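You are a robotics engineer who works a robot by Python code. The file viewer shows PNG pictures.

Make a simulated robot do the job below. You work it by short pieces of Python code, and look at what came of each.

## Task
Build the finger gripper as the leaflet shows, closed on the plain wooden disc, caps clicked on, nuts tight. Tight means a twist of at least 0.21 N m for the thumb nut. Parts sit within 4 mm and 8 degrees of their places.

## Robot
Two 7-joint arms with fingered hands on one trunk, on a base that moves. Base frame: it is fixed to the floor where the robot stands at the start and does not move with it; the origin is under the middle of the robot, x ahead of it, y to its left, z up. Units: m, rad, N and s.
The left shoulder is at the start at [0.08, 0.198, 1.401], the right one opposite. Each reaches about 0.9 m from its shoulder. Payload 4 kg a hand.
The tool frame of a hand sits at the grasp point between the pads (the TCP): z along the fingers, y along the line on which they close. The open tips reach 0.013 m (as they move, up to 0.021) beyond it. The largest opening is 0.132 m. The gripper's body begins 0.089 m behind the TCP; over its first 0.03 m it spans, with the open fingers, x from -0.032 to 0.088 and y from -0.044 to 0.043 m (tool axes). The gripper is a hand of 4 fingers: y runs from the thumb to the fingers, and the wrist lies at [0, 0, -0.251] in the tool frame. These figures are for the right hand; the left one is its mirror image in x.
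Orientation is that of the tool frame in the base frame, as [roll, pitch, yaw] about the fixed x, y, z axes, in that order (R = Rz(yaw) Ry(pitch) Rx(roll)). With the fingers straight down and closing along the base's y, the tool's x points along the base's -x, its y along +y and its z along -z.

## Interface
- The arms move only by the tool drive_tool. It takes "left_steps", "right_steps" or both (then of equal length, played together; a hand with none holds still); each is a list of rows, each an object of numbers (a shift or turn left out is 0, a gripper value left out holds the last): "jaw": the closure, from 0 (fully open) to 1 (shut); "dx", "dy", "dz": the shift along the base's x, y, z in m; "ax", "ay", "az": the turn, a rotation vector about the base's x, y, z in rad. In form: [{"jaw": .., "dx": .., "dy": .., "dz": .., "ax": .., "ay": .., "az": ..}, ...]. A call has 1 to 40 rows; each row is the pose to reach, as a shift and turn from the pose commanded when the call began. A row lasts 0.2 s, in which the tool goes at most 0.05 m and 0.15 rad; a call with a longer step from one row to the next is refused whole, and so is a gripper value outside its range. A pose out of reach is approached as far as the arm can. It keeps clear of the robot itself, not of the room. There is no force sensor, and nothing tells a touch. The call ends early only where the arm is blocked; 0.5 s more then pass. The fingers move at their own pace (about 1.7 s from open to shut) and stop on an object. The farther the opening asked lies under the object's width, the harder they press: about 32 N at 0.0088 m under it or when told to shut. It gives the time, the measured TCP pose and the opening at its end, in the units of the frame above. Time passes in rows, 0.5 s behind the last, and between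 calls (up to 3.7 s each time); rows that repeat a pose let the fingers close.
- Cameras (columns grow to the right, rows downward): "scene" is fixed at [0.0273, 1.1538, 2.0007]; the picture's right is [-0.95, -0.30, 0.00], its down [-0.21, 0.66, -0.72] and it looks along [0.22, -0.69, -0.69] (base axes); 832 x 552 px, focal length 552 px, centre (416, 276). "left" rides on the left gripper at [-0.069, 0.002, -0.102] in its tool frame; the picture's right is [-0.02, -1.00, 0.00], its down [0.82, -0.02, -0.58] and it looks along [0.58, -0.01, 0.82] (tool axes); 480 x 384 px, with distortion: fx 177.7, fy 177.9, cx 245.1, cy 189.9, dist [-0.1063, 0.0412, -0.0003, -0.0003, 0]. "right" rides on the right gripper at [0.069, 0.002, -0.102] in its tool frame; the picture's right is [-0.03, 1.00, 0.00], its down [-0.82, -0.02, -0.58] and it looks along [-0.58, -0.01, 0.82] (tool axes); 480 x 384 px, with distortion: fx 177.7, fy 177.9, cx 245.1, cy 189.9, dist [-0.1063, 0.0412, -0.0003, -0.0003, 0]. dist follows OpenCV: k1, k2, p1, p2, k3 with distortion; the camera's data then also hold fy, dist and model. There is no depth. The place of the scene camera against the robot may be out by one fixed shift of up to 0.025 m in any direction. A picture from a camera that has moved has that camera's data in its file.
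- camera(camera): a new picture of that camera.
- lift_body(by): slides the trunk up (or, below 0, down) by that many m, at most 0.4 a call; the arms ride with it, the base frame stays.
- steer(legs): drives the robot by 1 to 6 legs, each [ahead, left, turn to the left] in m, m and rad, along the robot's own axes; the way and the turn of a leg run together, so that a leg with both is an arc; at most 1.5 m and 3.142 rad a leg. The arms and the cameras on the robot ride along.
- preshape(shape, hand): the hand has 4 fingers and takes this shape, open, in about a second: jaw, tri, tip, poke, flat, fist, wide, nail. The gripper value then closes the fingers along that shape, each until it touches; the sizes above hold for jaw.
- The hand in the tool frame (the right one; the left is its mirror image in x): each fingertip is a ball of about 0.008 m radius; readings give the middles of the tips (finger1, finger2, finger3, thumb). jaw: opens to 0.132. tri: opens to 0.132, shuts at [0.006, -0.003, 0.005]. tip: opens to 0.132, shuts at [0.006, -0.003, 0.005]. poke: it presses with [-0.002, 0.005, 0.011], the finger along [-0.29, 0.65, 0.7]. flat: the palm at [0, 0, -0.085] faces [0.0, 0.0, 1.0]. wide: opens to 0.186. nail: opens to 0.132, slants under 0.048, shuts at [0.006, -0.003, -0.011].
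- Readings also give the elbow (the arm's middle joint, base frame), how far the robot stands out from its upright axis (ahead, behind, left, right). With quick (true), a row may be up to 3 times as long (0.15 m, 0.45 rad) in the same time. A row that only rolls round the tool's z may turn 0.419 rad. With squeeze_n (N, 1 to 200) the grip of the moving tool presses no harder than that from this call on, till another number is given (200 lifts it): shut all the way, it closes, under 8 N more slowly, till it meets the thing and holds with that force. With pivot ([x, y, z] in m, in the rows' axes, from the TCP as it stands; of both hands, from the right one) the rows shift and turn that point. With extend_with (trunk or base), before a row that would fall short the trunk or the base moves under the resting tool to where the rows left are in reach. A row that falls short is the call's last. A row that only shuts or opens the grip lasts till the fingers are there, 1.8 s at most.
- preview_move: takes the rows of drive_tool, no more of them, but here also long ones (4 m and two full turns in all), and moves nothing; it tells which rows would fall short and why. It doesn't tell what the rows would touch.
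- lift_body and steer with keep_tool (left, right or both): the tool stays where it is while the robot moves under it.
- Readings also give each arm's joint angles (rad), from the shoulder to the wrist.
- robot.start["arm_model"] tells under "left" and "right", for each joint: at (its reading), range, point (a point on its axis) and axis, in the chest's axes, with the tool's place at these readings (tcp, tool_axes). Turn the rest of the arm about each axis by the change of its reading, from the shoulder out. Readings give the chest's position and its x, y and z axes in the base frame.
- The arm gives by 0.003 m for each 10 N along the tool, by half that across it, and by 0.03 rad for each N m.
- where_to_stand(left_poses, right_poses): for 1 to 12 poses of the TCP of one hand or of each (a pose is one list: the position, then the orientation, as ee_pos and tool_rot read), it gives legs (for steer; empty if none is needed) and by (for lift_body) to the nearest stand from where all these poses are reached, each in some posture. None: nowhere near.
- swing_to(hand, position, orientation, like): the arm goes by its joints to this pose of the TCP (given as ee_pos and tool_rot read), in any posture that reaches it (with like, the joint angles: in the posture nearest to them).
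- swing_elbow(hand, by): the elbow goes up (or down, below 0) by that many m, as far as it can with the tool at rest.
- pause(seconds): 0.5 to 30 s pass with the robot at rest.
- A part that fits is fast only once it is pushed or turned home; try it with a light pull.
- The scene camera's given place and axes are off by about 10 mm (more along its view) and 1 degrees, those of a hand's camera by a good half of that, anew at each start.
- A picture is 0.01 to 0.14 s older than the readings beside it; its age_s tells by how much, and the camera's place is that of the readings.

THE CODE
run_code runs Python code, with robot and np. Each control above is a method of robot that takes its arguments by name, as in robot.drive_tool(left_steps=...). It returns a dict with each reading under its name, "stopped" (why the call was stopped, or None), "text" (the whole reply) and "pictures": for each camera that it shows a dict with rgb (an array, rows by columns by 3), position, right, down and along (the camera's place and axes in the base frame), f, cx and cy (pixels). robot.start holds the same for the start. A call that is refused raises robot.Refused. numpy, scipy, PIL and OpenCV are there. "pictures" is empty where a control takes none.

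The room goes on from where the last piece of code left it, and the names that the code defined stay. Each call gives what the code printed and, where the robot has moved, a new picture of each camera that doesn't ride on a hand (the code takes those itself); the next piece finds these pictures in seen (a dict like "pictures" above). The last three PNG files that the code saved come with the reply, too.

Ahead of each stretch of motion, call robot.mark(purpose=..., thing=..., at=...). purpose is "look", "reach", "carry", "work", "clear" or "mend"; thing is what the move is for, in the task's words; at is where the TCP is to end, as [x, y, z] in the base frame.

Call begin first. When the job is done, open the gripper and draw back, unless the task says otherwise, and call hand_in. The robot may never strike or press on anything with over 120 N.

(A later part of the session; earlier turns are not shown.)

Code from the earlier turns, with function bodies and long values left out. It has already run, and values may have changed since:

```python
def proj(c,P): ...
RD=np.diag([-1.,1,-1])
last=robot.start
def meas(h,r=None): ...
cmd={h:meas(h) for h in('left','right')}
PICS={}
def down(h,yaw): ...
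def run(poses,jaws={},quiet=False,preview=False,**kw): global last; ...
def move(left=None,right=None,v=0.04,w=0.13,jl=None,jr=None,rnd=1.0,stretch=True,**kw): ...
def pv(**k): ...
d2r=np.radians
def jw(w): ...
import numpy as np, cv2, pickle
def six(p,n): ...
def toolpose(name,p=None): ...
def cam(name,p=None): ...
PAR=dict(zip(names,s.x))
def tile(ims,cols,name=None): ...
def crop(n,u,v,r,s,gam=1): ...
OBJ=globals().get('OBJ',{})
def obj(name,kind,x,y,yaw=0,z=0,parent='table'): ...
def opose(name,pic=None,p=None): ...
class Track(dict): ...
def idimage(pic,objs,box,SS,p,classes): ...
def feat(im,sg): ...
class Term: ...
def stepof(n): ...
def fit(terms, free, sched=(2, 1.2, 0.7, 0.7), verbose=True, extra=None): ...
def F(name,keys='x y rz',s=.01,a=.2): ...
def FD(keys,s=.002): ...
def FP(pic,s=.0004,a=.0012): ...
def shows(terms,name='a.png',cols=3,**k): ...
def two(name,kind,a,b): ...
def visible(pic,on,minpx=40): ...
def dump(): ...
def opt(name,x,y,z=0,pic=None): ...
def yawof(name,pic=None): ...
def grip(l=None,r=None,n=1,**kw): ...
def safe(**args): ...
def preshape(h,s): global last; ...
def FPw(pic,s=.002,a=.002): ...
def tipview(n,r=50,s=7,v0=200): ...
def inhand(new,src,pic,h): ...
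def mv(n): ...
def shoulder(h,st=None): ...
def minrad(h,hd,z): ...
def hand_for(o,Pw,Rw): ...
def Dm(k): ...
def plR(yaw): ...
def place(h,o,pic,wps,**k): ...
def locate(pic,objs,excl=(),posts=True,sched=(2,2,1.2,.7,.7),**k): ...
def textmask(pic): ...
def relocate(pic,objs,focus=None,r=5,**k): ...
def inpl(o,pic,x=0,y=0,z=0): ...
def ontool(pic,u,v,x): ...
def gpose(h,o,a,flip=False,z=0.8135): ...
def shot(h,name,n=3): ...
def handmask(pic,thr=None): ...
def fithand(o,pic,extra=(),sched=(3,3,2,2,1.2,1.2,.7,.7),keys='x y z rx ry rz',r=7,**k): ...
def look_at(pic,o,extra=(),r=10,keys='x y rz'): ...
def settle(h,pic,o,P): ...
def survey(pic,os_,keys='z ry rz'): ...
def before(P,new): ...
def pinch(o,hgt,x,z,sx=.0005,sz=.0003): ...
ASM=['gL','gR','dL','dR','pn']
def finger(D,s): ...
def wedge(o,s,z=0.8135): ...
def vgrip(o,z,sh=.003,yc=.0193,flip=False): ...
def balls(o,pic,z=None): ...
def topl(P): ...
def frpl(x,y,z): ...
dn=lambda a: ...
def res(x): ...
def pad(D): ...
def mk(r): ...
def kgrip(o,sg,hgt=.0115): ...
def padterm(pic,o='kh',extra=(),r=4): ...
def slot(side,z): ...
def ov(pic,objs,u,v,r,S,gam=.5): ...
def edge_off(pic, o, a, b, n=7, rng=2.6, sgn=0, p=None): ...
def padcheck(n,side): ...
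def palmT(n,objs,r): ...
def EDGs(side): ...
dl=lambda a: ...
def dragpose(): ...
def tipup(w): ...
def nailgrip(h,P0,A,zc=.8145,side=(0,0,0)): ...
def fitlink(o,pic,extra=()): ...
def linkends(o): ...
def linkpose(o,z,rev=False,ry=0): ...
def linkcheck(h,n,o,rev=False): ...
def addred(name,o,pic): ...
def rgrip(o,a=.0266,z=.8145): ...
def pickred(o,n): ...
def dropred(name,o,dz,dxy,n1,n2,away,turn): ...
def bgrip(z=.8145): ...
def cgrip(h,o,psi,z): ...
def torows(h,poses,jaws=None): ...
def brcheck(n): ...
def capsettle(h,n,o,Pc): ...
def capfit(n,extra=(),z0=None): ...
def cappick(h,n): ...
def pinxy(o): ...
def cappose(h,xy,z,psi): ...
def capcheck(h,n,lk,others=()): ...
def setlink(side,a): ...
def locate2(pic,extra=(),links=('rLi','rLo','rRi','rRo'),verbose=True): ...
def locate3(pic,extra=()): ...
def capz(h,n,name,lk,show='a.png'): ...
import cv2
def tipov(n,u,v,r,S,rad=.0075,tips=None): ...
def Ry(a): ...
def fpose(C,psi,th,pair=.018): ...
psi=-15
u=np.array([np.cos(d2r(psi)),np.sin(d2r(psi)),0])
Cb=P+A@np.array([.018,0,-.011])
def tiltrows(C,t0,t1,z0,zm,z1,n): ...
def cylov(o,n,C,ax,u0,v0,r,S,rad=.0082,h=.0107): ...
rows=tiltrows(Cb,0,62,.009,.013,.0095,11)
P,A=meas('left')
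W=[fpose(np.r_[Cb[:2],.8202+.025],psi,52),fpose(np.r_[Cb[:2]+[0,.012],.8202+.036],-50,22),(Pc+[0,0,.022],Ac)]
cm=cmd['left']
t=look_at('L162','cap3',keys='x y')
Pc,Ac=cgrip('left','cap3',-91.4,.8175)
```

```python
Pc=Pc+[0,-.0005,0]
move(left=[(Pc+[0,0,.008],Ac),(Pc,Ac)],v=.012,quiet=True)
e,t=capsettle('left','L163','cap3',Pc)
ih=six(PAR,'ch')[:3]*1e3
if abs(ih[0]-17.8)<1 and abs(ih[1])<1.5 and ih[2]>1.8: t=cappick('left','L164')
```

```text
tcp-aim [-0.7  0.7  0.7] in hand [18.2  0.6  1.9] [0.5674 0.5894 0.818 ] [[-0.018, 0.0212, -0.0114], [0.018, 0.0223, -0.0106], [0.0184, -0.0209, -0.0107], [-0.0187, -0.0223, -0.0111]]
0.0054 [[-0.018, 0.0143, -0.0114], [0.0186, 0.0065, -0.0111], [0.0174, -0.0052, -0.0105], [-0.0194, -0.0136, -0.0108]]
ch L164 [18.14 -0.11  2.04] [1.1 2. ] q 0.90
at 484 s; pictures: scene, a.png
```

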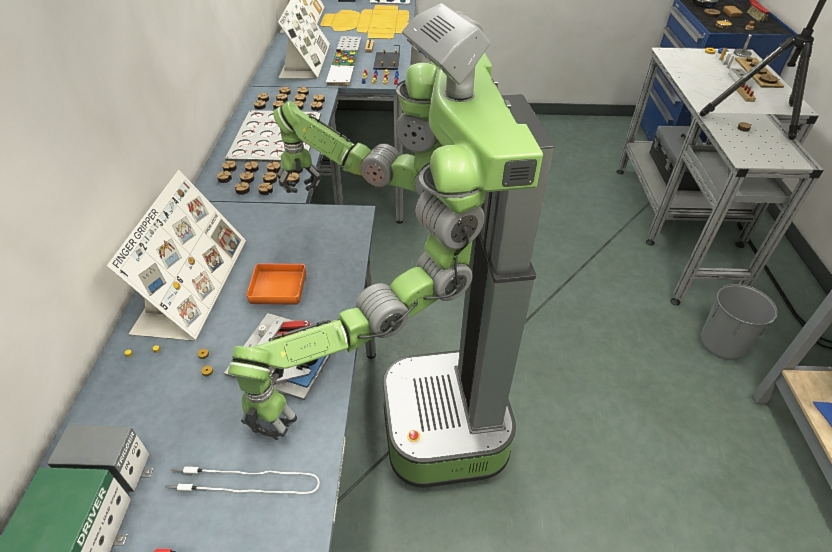

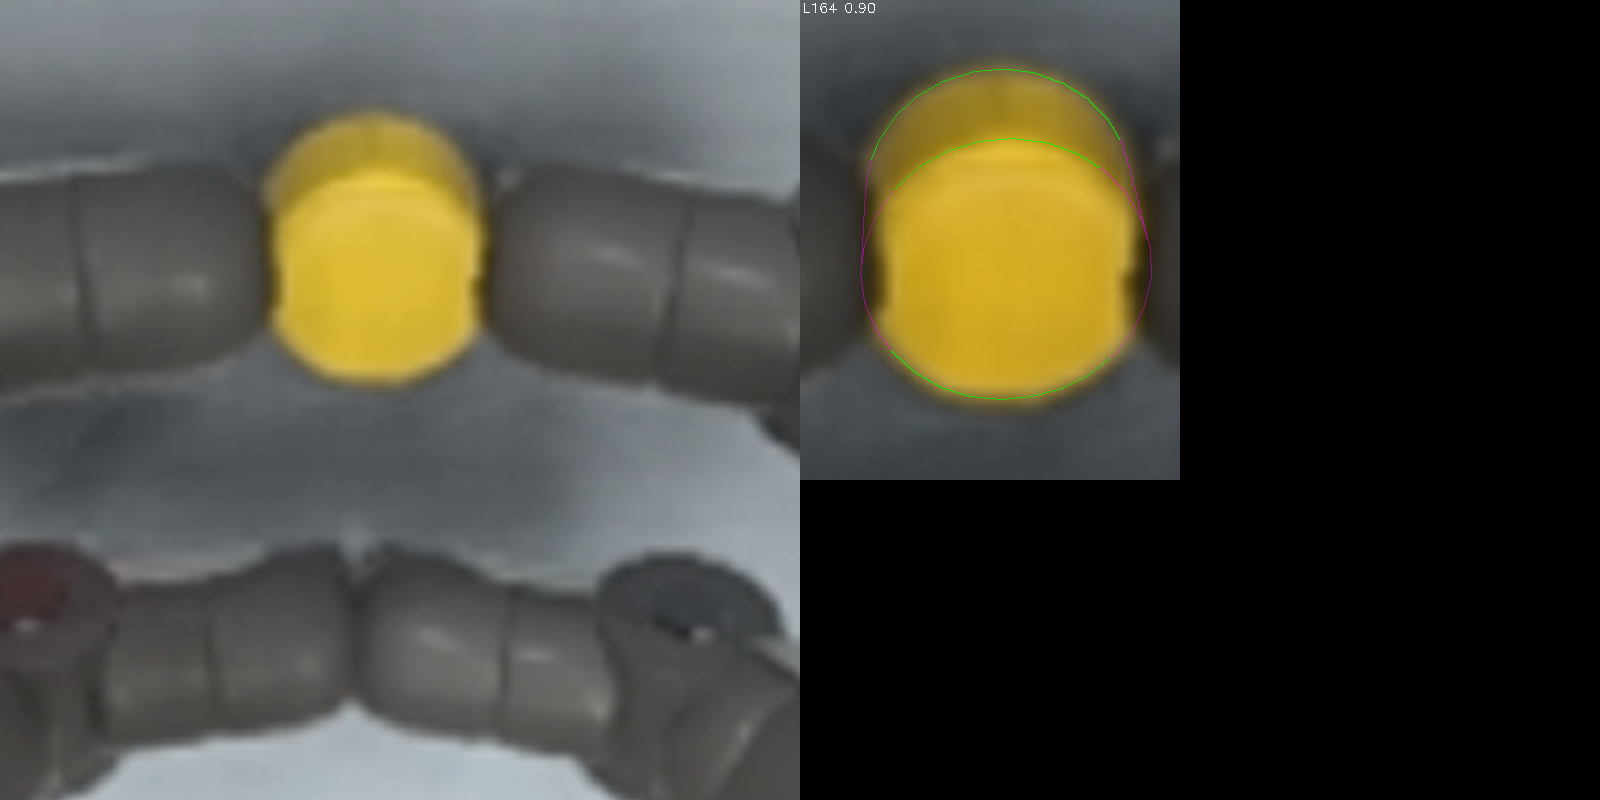

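```python
PAR['rLo.rz']=d2r(156.5);xy=pinxy('rLo');print(xy)
P1,A1=cappose('left',xy,38,-91.4);P,A=cmd['left']
robot.mark(purpose='carry',thing='cap',at=list(cappose('left',xy,27,-91.4)[0]))
W=[(np.r_[P[:2]*.6+P1[:2]*.4,.845],A1),(np.r_[P[:2]*.22+P1[:2]*.78,P1[2]],A1),(P1,A1)]
safe(left=W,v=.011,rnd=2)
n='L165';shot('left',n);locate3(n,['ch']);locate2(n,['ch']);t=capfit(n,['pl']+ASM)
print('cap',inpl('ch',n)[0],'link end',np.round(pinxy('rLo'),2),'err',np.round((toolpose(n)[0]-cmd['left'][0])*1e3,1))
tile([crop(n,253,140,66,6,.9),ov(n,['pl']+ASM+['ch'],253,140,66,6,.9)],2,'a.png')
```

```text
[-68.9994  94.1486]
t 486.8 stopped None base [0.2663, 0.0089, 0.456] chest z 1.2709
  left [0.626  0.4923 0.866 ] rot [3.139, -0.002, 1.545] w 0.0054 err mm [-1.8  0.2 -0.9] deg [ 0.11 -0.15 -0.08] q [0.171, -0.099, 1.33, 0.581, 0.826, -2.274, 0.171]
  right [ 0.8449 -0.1623  0.9523] rot [3.139, 0.001, -0.957] w 0.0241 err mm [-0.1 -2.3  2.3] deg [-0.04  0.15  0.17] q [0.527, -0.284, 1.676, 0.593, 2.056, 2.625, -1.77]
L165 corr [ 1.2 -0.5  1.9  1.1  4.8 -0.1] [0.57, 0.61, 0.59, 0.69] {'rLi': 157.51, 'rLo': 156.57}
ch L165 [18.21 -0.07  1.82] [0.9 1.4] q 0.76
cap [-69.59  93.73  38.73] link end [-69.04  94.06] err [-0.6 -0.3  1. ]
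at 487 s; pictures: scene, a.png
```

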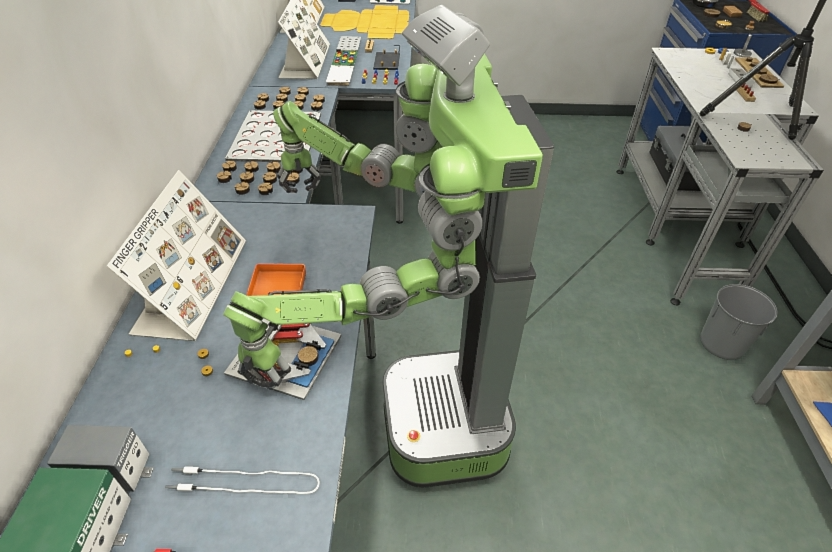

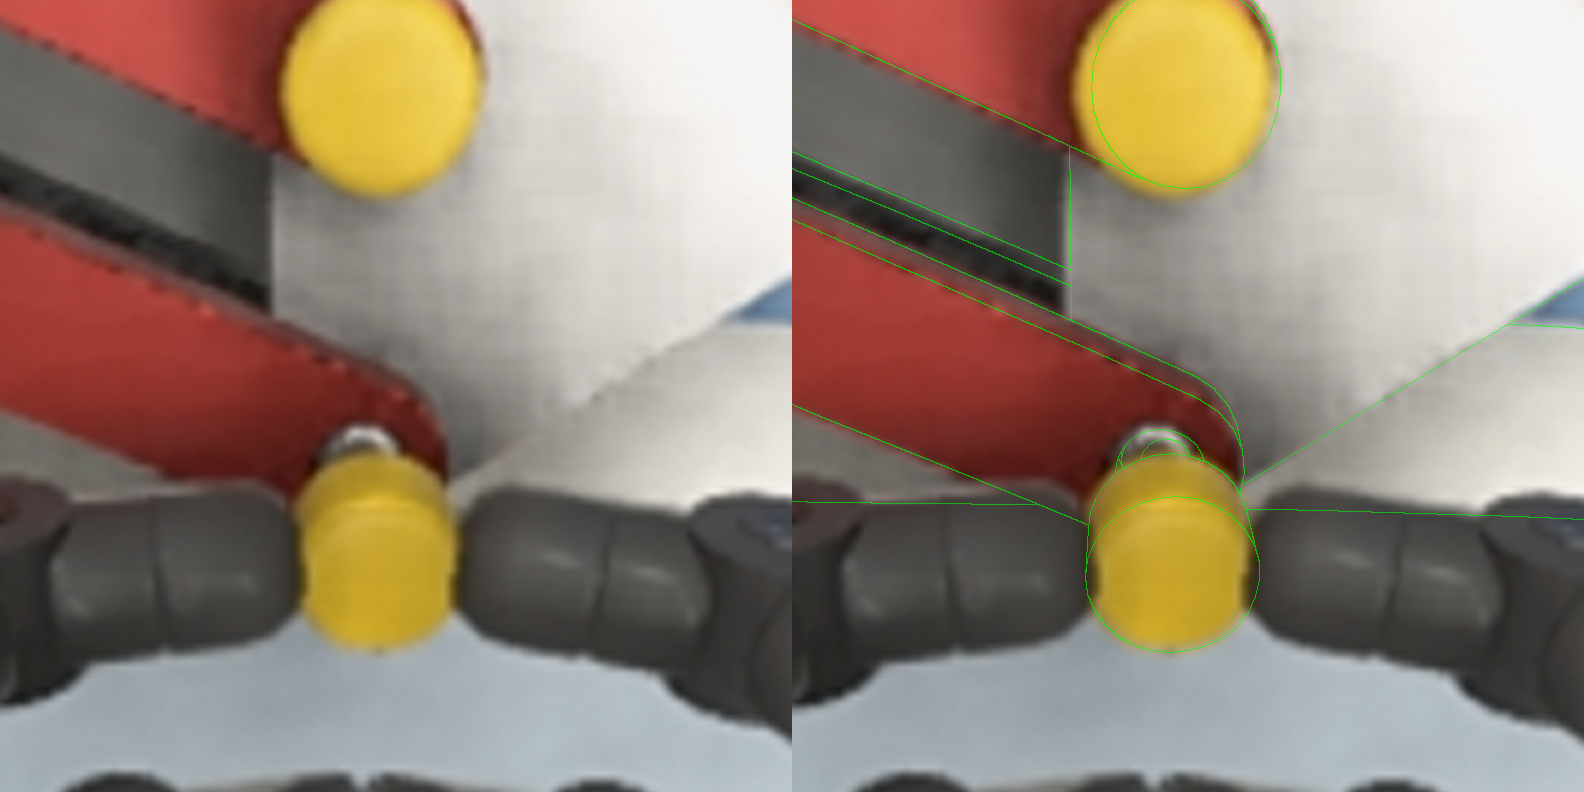

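```python
def pinov(n,xy,u0,v0,r,S):
    o=crop(n,u0,v0,r,S,.9).copy();c=cam(n)
    for z,rad,col in((23.5,4.4,(0,255,0)),(30.5,2.0,(0,0,255)),(29.5,2.8,(0,255,255))):
        pts=np.array([proj(c,frpl(xy[0]+rad*np.cos(t),xy[1]+rad*np.sin(t),z)) for t in np.linspace(0,6.3,40)])
        cv2.polylines(o,[((pts-[u0-r,v0-r])*S).astype(np.int32)],True,col,1)
    return o
xy=np.array([-68.2,94.2])
tile([pinov('L152',xy,251,146,14,28),pinov('L165',xy,248,152,14,28)],2,'a.png')
```

```text
at 487 s; pictures: a.png
```

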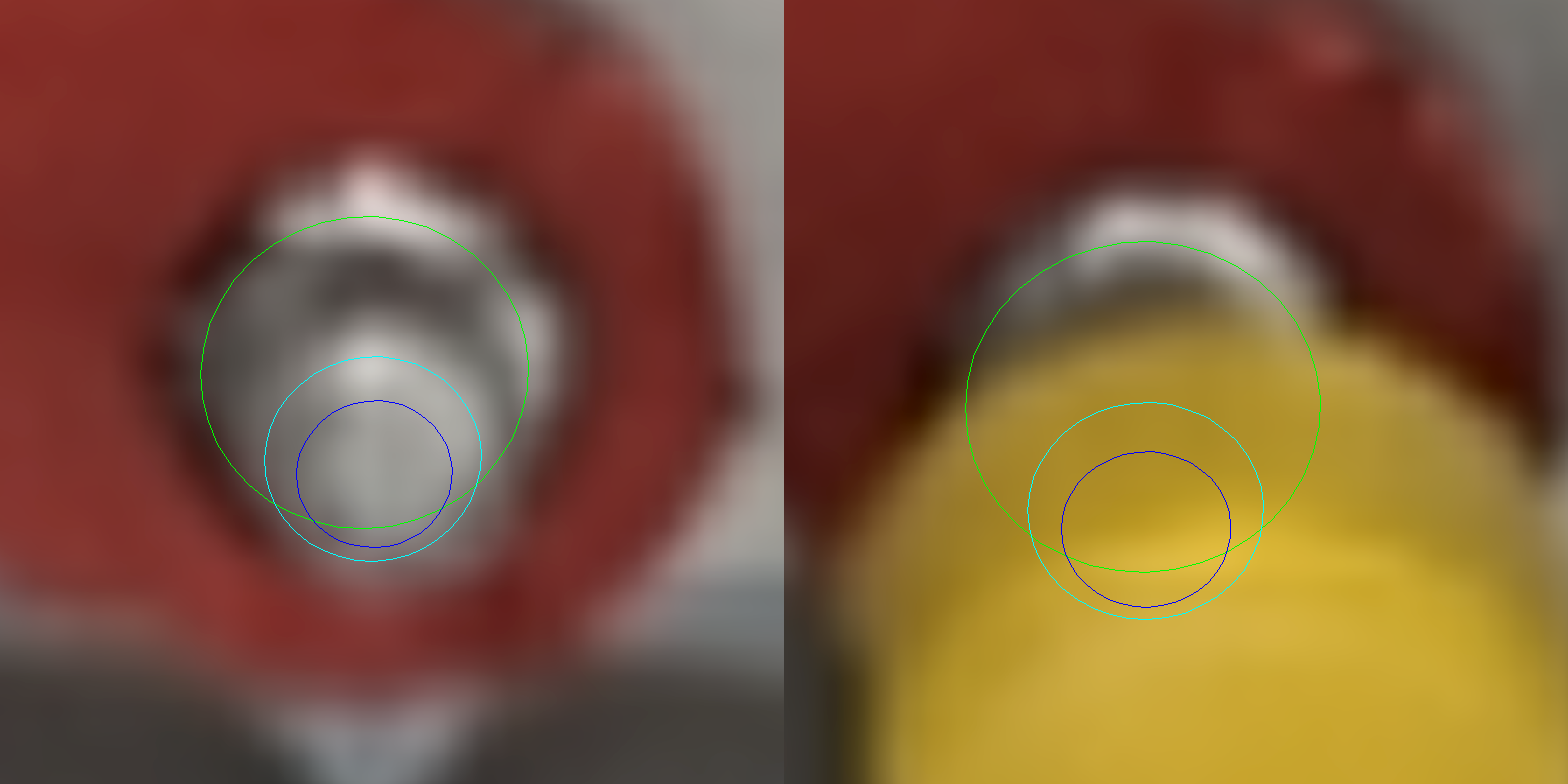

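```python
xy=np.array([-68.3,93.9]);cmd['left']=toolpose('L165')
def capmove(h,xy,zs,psi):
    run({h:[cappose(h,xy,z,psi) for z in zs]},quiet=True)
def capchk(h,n,show=True):
    shot(h,n);prev=[k for k in PICS if k[0]==n[0] and k[1:].isdigit() and int(k[1:])<int(n[1:])]
    locate3(n,['ch']);locate2(n,['ch']);t=capfit(n,['pl']+ASM)
    print('cap',inpl('ch',n)[0],'err',np.round((toolpose(n)[0]-cmd[h][0])*1e3,1),'meas err',np.round((meas(h)[0]-cmd[h][0])*1e3,1),last[h+'_fingertips'])
    if show: tile([crop(n,253,150,66,6,.9),ov(n,['pl']+ASM+['ch'],253,150,66,6,.9)],2,'a.png')
capmove('left',xy,[35,33],-91.4);capchk('left','L166')
```

```text
L166 corr [ 1.2 -0.6  0.9 -3.8  4.6 -0.6] [0.56, 0.6, 0.57, 0.72] {'rLi': 157.53, 'rLo': 156.62}
ch L166 [18.57 -0.18  1.97] [1.7 0.2] q 0.82
cap [-68.19  93.87  32.47] err [ 0.3  0.3 -0.7] meas err [-0.9  0.9 -1.7] [[-0.018, 0.0143, -0.0114], [0.0186, 0.0065, -0.0111], [0.0174, -0.0052, -0.0105], [-0.0194, -0.0136, -0.0108]]
at 488 s; pictures: scene, a.png
```

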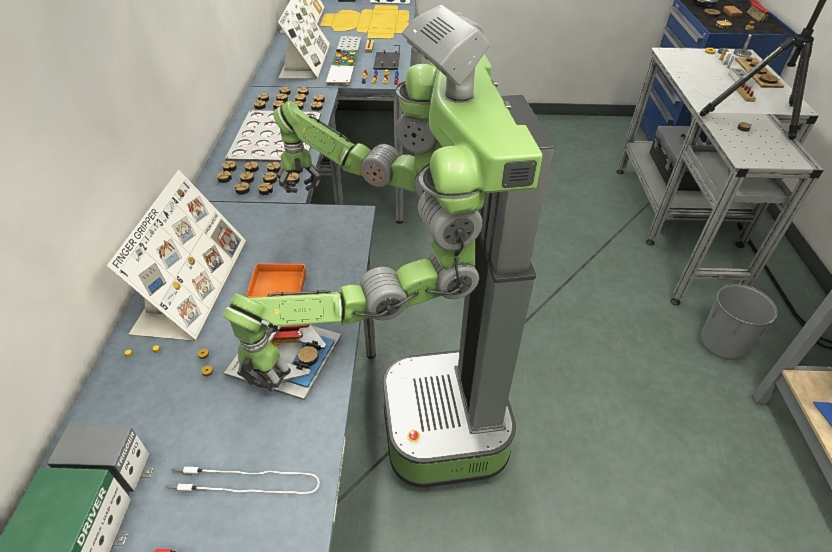

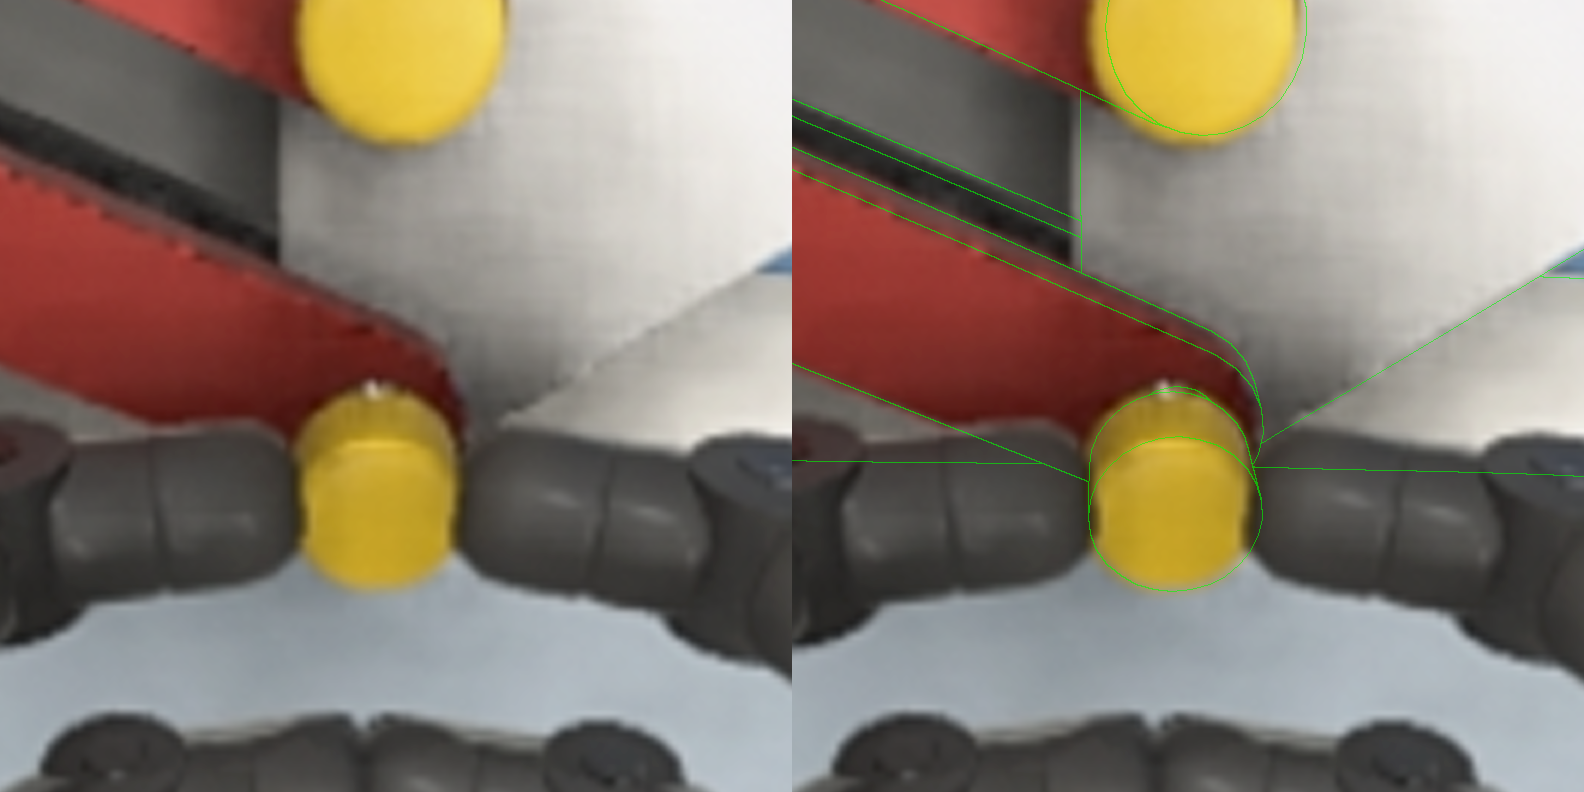

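```python
P,A=cmd['left']
run({'left':[(P+[0,0,z],A) for z in(-.003,-.0055,-.0065)]},quiet=True);capchk('left','L167')
```

```text
L167 corr [ 1.   0.1  0.3 -0.3  4.6  2.7] [0.52, 0.62, 0.61, 0.65] {'rLi': 157.5, 'rLo': 156.56}
ch L167 [18.38 -0.13  2.02] [2.1 0.9] q 0.87
cap [-68.42  93.36  27.56] err [-0.1 -0.4  0.9] meas err [-1.1 -0.5  0.6] [[-0.018, 0.0143, -0.0114], [0.0186, 0.0065, -0.0111], [0.0174, -0.0052, -0.0105], [-0.0194, -0.0136, -0.0108]]
at 488 s; pictures: scene, a.png
```

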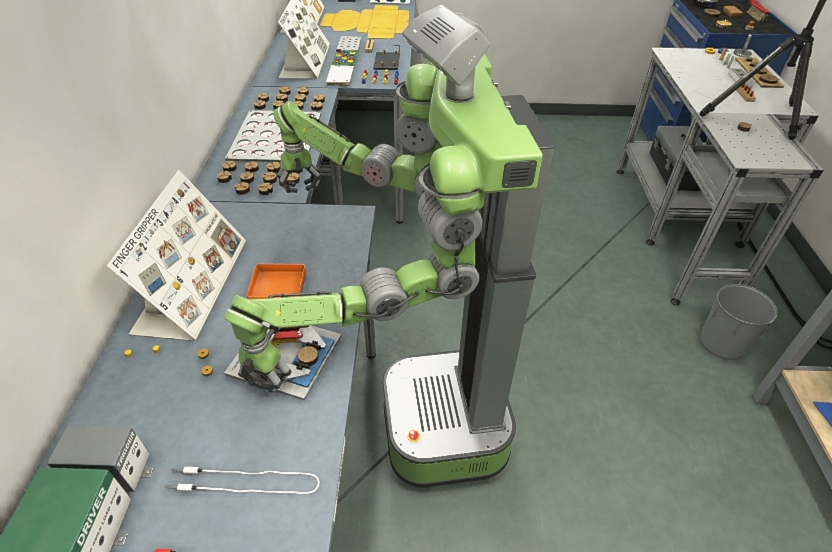

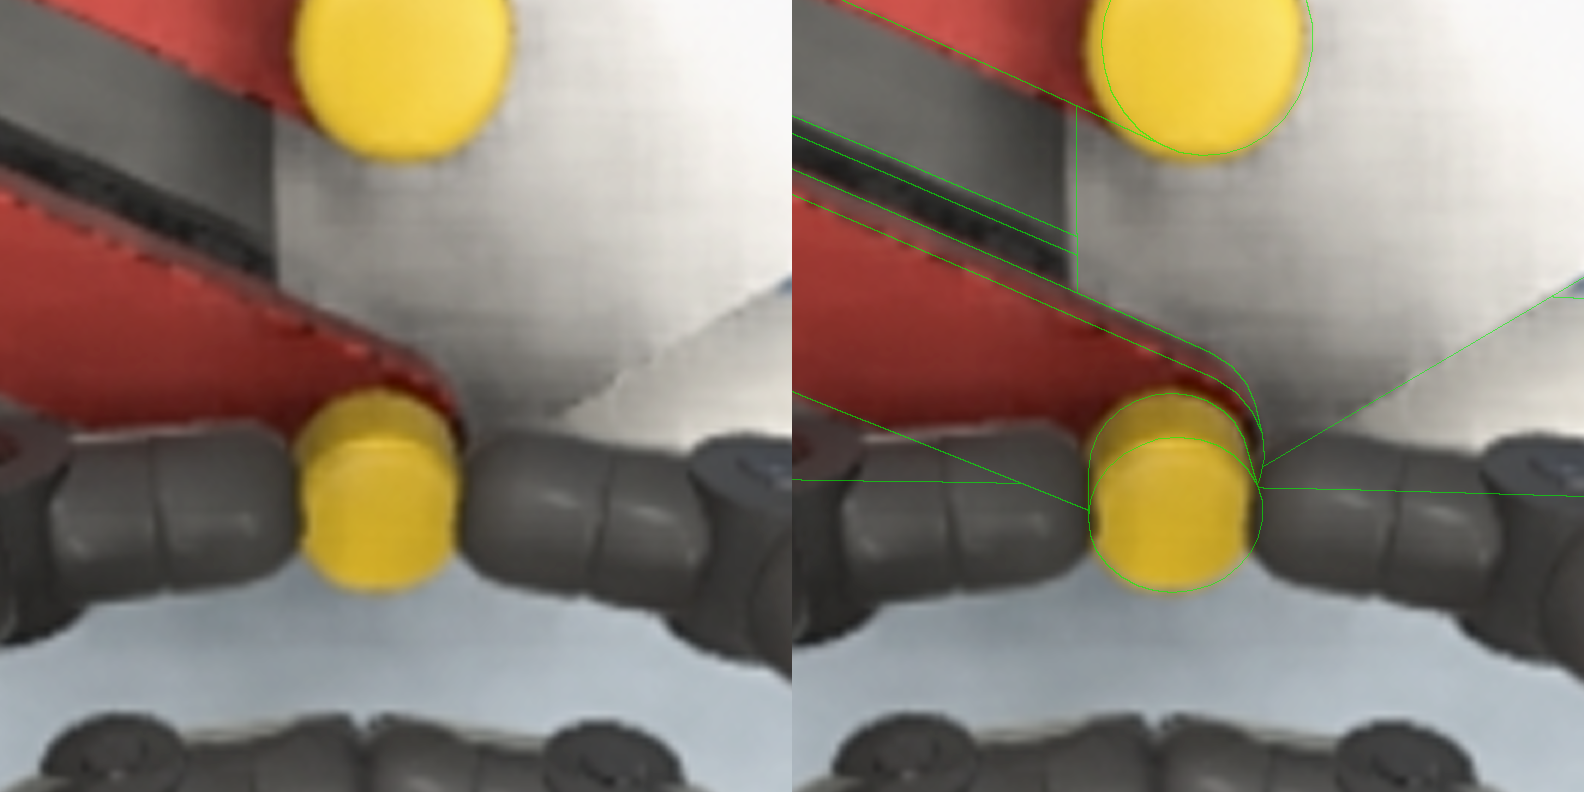

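```python
cmd['left']=toolpose('L167');P,A=cmd['left'];A=dl(-91.4)
robot.mark(purpose='work',thing='cap',at=list(P))
run({'left':[(P+[0,0,z],A) for z in(-.0008,-.0008,.006,.013)]},{'left':[1,jw(.023),jw(.023),jw(.023)]},quiet=True)
def capz2(h,n,name,xy,show='a.png'):
    shot(h,n);PAR[n+'.z']=0
    if name not in OBJ:
        obj(name,'cap',*(np.array(xy)*1e-3),0,.025,'pl');ASM.append(name)
    locate3(n);locate2(n);xy=np.array(xy)*1e-3
    t=Term(n,['pl']+ASM,focus=name,r=4,dil=3)
    fit([t],{name+'.x':(xy[0],.0002),name+'.y':(xy[1],.0002),name+'.z':.005},sched=(2,1.2,.7,.7));print('tcp',topl(toolpose(n)[0]))
    if show: tile([crop(n,253,155,50,8,.9),ov(n,['pl']+ASM,253,155,50,8,.9)],2,show)
capz2('left','L168','cLo',xy)
```

```text
L168 corr [1.  1.  0.4 0.1 5.8 3. ] [0.54, 0.62, 0.59, 0.72] {'rLi': 157.3, 'rLo': 156.42}
cLo.x=-68.62(0.06|0.00) cLo.y=93.67(0.13|-0.03) cLo.z=26.66(0.28|0.08)
q [('L168', 0.84)]
tcp [-68.0457 111.8061  37.9055]
at 491 s; pictures: scene, a.png
```

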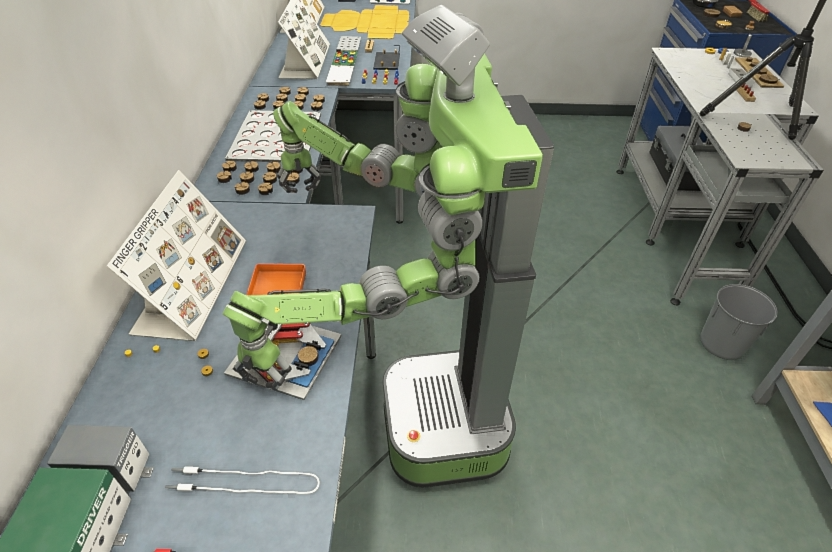

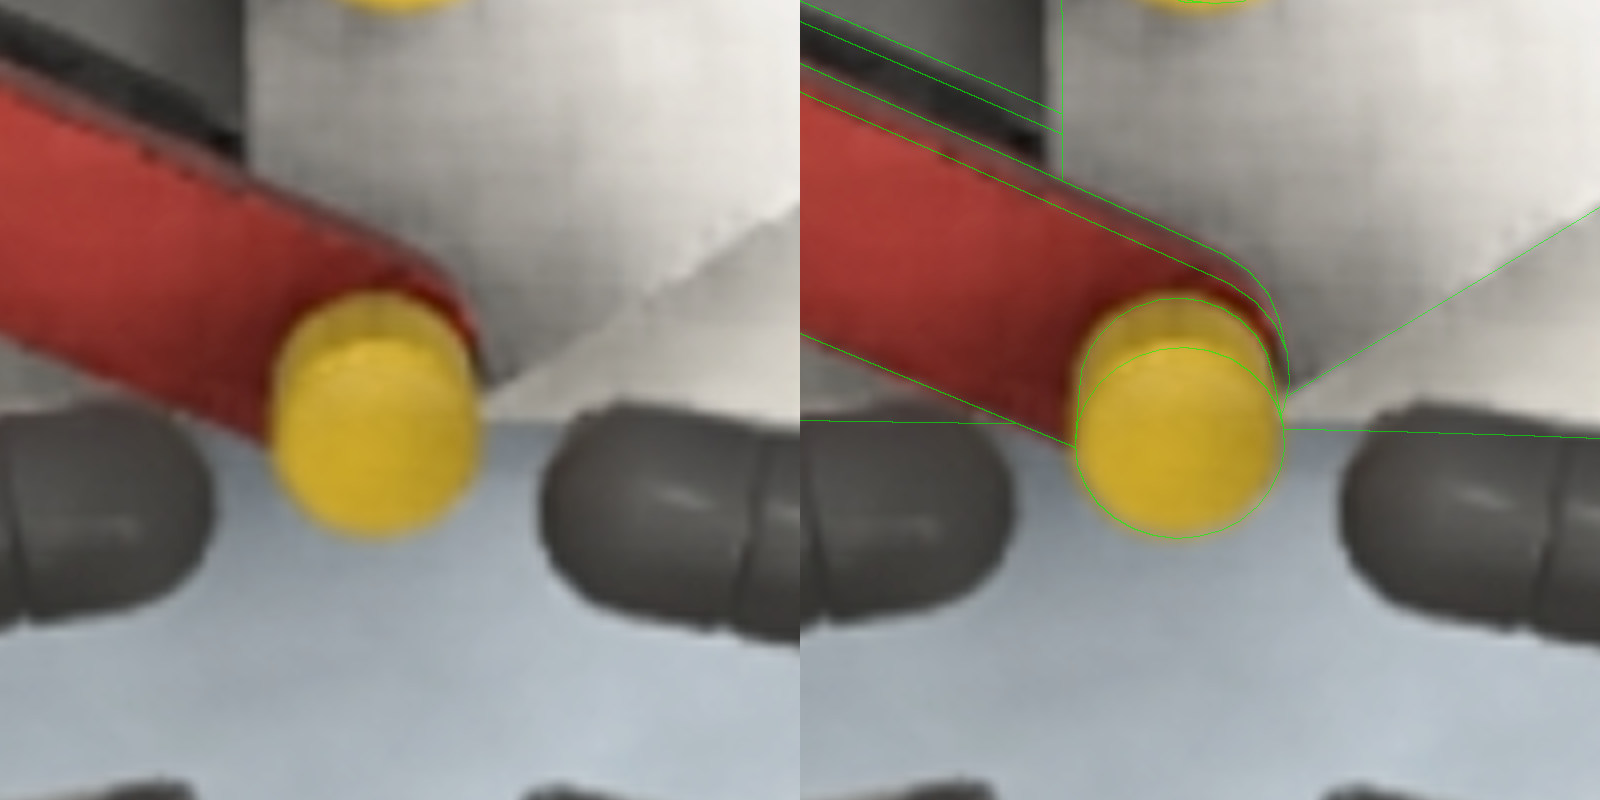

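```python
def cappress(h,n,npress,xy,psi,ztcp=24.):
    cmd[h]=toolpose(n);P0,A=cmd[h];A=down(h,d2r(psi))
    Pp=frpl(xy[0],xy[1],ztcp)-(A@RD)@np.array([.018 if h=='left' else -.018,0,0]);H=P0[2]-Pp[2]
    run({h:[(Pp+[0,0,z],A) for z in(H,H,H-.003,.008,.005,.002,0,0)]},{h:[1.]*8},squeeze_n=30,quiet=True)
    shot(h,npress);print('press err',np.round((meas(h)[0]-cmd[h][0])*1e3,1))
    run({h:[(Pp+[0,0,z],A) for z in(.008,H-.001,H)]},{h:[1,1,jw(.023)]},quiet=True)
cappress('left','L168','L169',[-68.5,93.6],-91.4)
capz2('left','L170','cLo',xy)
tile([crop('L168',253,155,30,14,.9),crop('L170',253,155,30,14,.9)],2,'b.png')
```

```text
press err [ 1.5 -0.2  7. ]
L170 corr [0.7 0.3 0.3 1.  6.  4.1] [0.54, 0.65, 0.61, 0.7] {'rLi': 157.32, 'rLo': 157.0}
cLo.x=-68.91(0.07|-0.02) cLo.y=93.60(0.15|0.04) cLo.z=24.05(0.39|-0.24)
q [('L170', 0.83)]
tcp [-68.3889 111.885   37.4546]
at 494 s; pictures: scene, a.png, b.png
```

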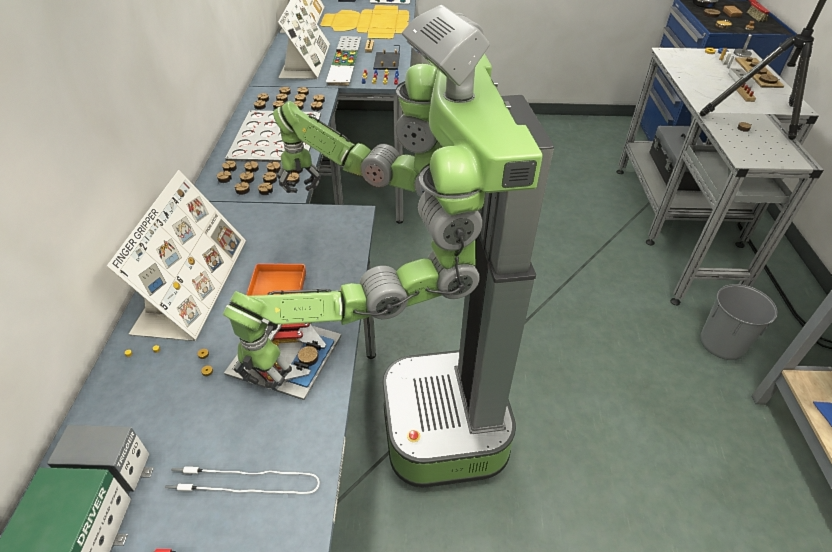

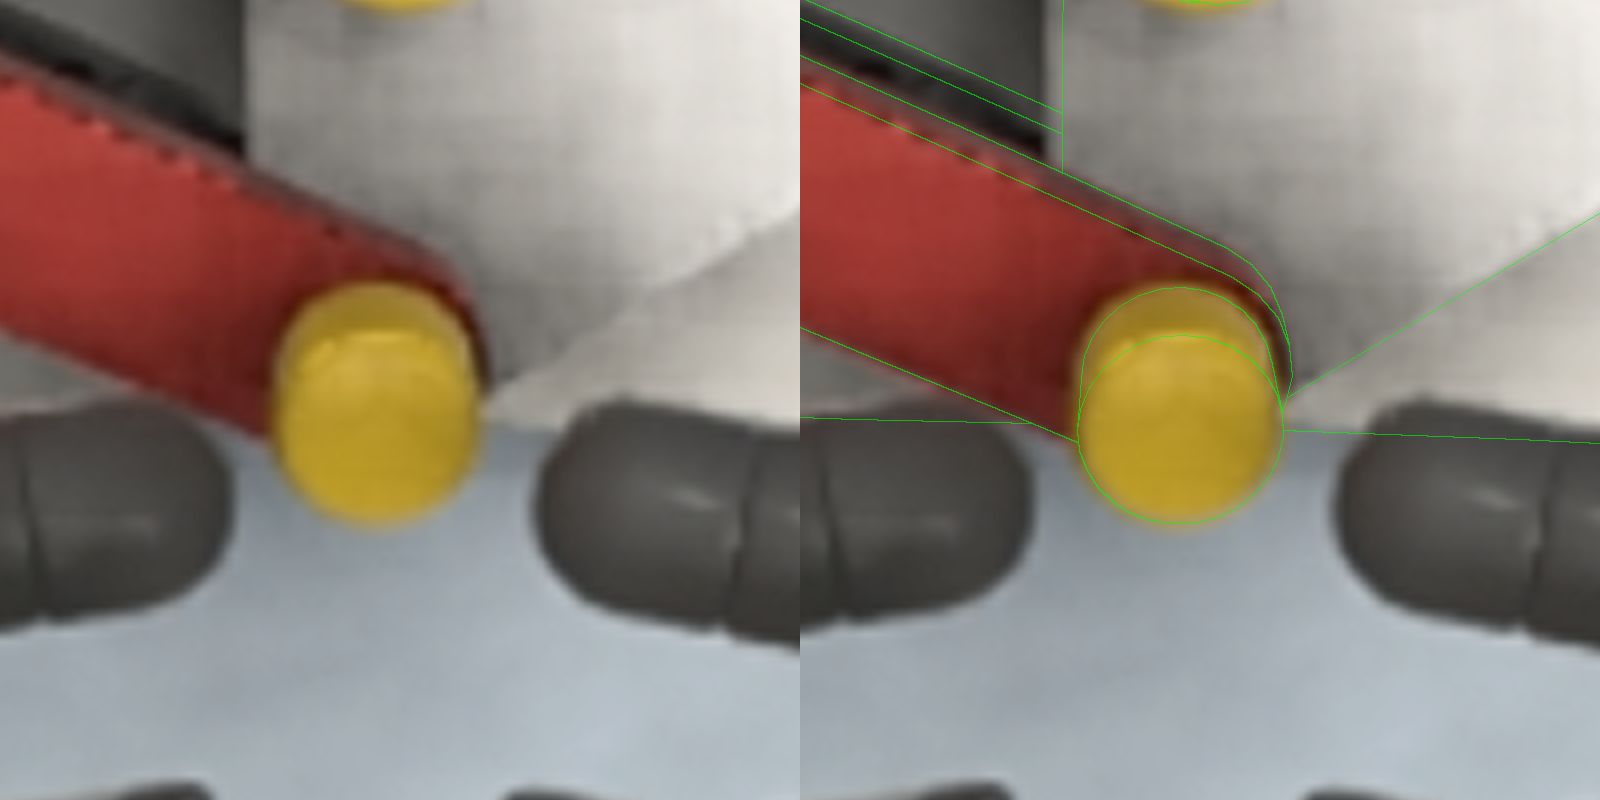

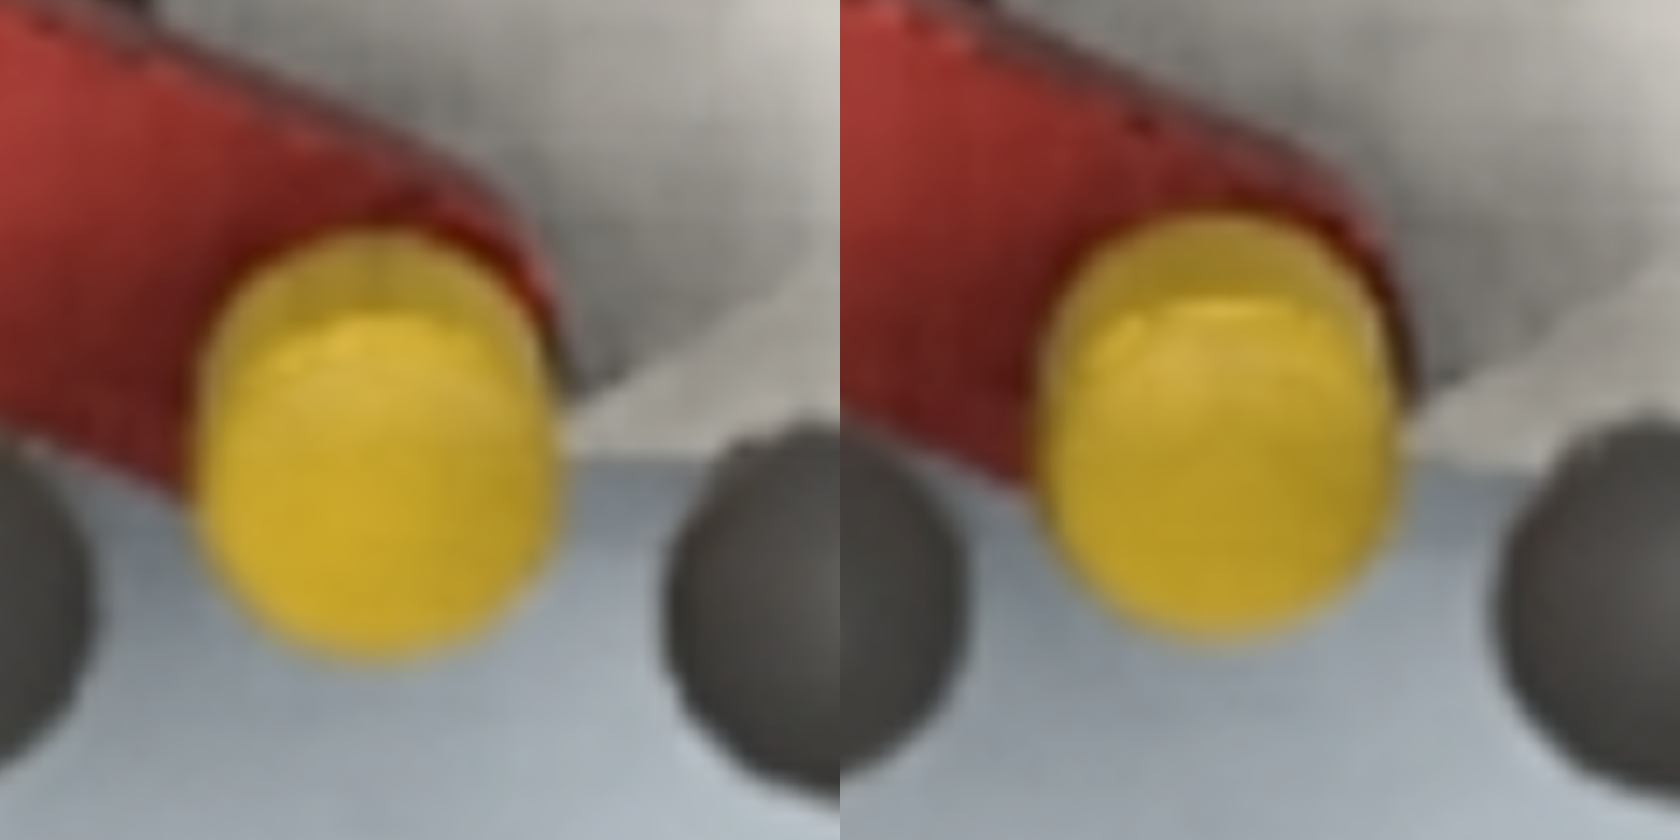

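```python
def cappull(h,n,n1,n2,name,psi):
    cmd[h]=toolpose(n);A=down(h,d2r(psi));e=six(PAR,name)*1e3
    Pg=frpl(e[0],e[1],22.8)-(A@RD)@np.array([.018 if h=='left' else -.018,0,0])
    run({h:[(Pg+[0,0,z],A) for z in(.007,.002,0)]},quiet=True)
    grip(**{h[0]:1.},n=3,squeeze_n=3,quiet=True);shot(h,n1);print(last[h+'_fingertips'])
    run({h:[(Pg+[0,0,.003],A)]},quiet=True);shot(h,n2);print(last[h+'_fingertips'])
    for m in(n1,n2):
        PAR[m+'.z']=0;locate3(m);locate2(m,verbose=False);t=Term(m,['pl']+ASM,focus=name,r=4,dil=3)
        fit([t],{name+'.x':(e[0]*1e-3,.0002),name+'.y':(e[1]*1e-3,.0002),name+'.z':.005},sched=(2,1.2,.7,.7),verbose=0);print(m,'cap',np.round(six(PAR,name)[:3]*1e3,2),'tcp',np.round(topl(toolpose(m)[0]),1))
    tile([crop(n1,253,150,66,6,.9),crop(n2,253,150,66,6,.9)],2,'a.png')
cappull('left','L170','L171','L172','cLo',-91.4)
```

```text
[[-0.0183, 0.0144, -0.0102], [0.0178, 0.0064, -0.0098], [0.0182, -0.0065, -0.0106], [-0.019, -0.0146, -0.0098]]
[[-0.0186, 0.015, -0.011], [0.0182, 0.0049, -0.0098], [0.0179, -0.0066, -0.0114], [-0.0187, -0.0143, -0.0104]]
L171 cap [-69.07  93.18  24.97] tcp [-68.8 111.   22.6]
L172 cap [-68.56  93.2   26.14] tcp [-68.9 110.9  24.7]
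at 497 s; pictures: scene, a.png
```

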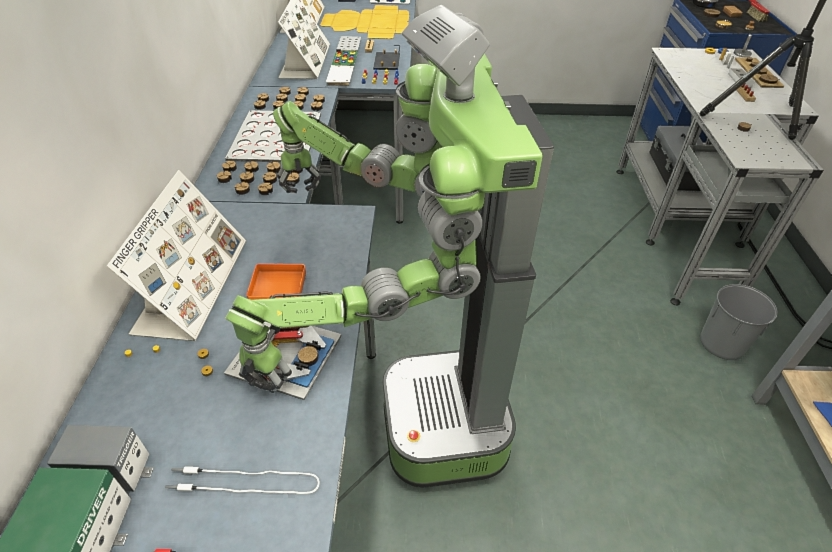

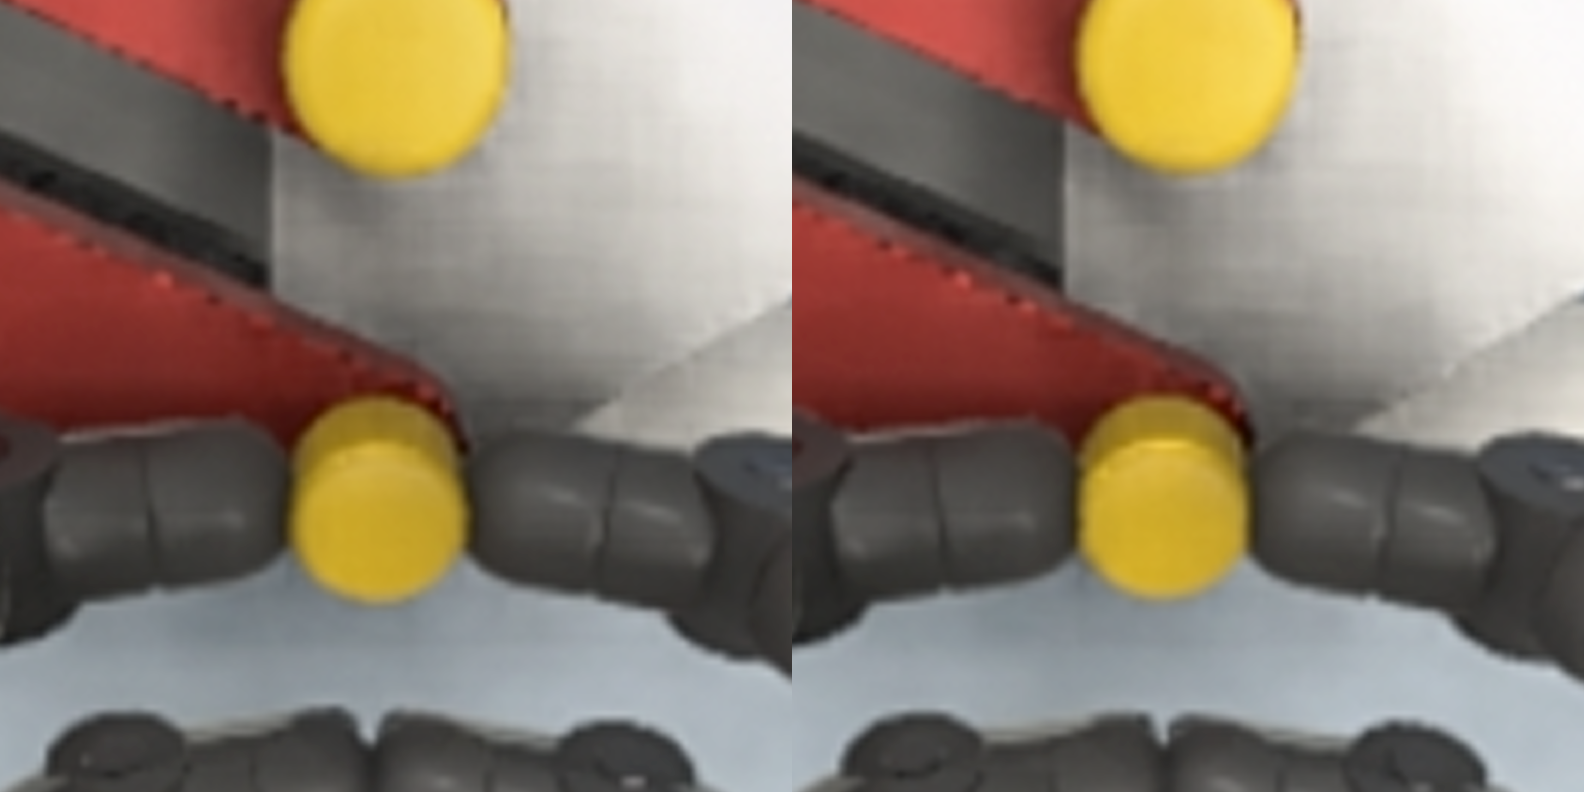

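```python
a=PICS['L171']['rgb'].astype(np.float32);b=PICS['L172']['rgb'].astype(np.float32)
def shift(a,b,u0,v0,u1,v1):
    ga=a[v0:v1,u0:u1];res=[]
    for dv in np.arange(-4,4.01,.1):
        M=np.float32([[1,0,0],[0,1,-dv]]);w=cv2.warpAffine(b,M,(480,384),flags=cv2.INTER_CUBIC)[v0:v1,u0:u1]
        x=ga-ga.mean((0,1));y=w-w.mean((0,1));res.append(((x*y).sum()/np.sqrt((x*x).sum()*(y*y).sum()),dv))
    return np.round(max(res),2)
print('link edge near cap',shift(a,b,234,130,248,146));print('link edge mid',shift(a,b,190,112,215,135));print('cap',shift(a,b,240,147,260,188));print('finger edge',shift(a,b,285,130,315,152))
for P in (frpl(-62,82,23.5),frpl(-40,72,23.5),frpl(-95,78,15)): print(proj(cam('L171'),P),proj(cam('L172'),P)-proj(cam('L171'),P))
tile([crop('L171',253,150,26,16,.8),crop('L172',253,150,26,16,.8)],2,'a.png')
```

```text
link edge near cap [ 0.99 -0.2 ]
link edge mid [ 0.98 -0.2 ]
cap [ 0.98 -0.5 ]
finger edge [ 0.98 -0.3 ]
[238.3431 144.4487] [ 0.1213 -1.0719]
[199.558  126.8363] [ 0.7866 -0.7765]
[291.7484 135.1975] [-0.8055 -0.9281]
at 497 s; pictures: a.png
```

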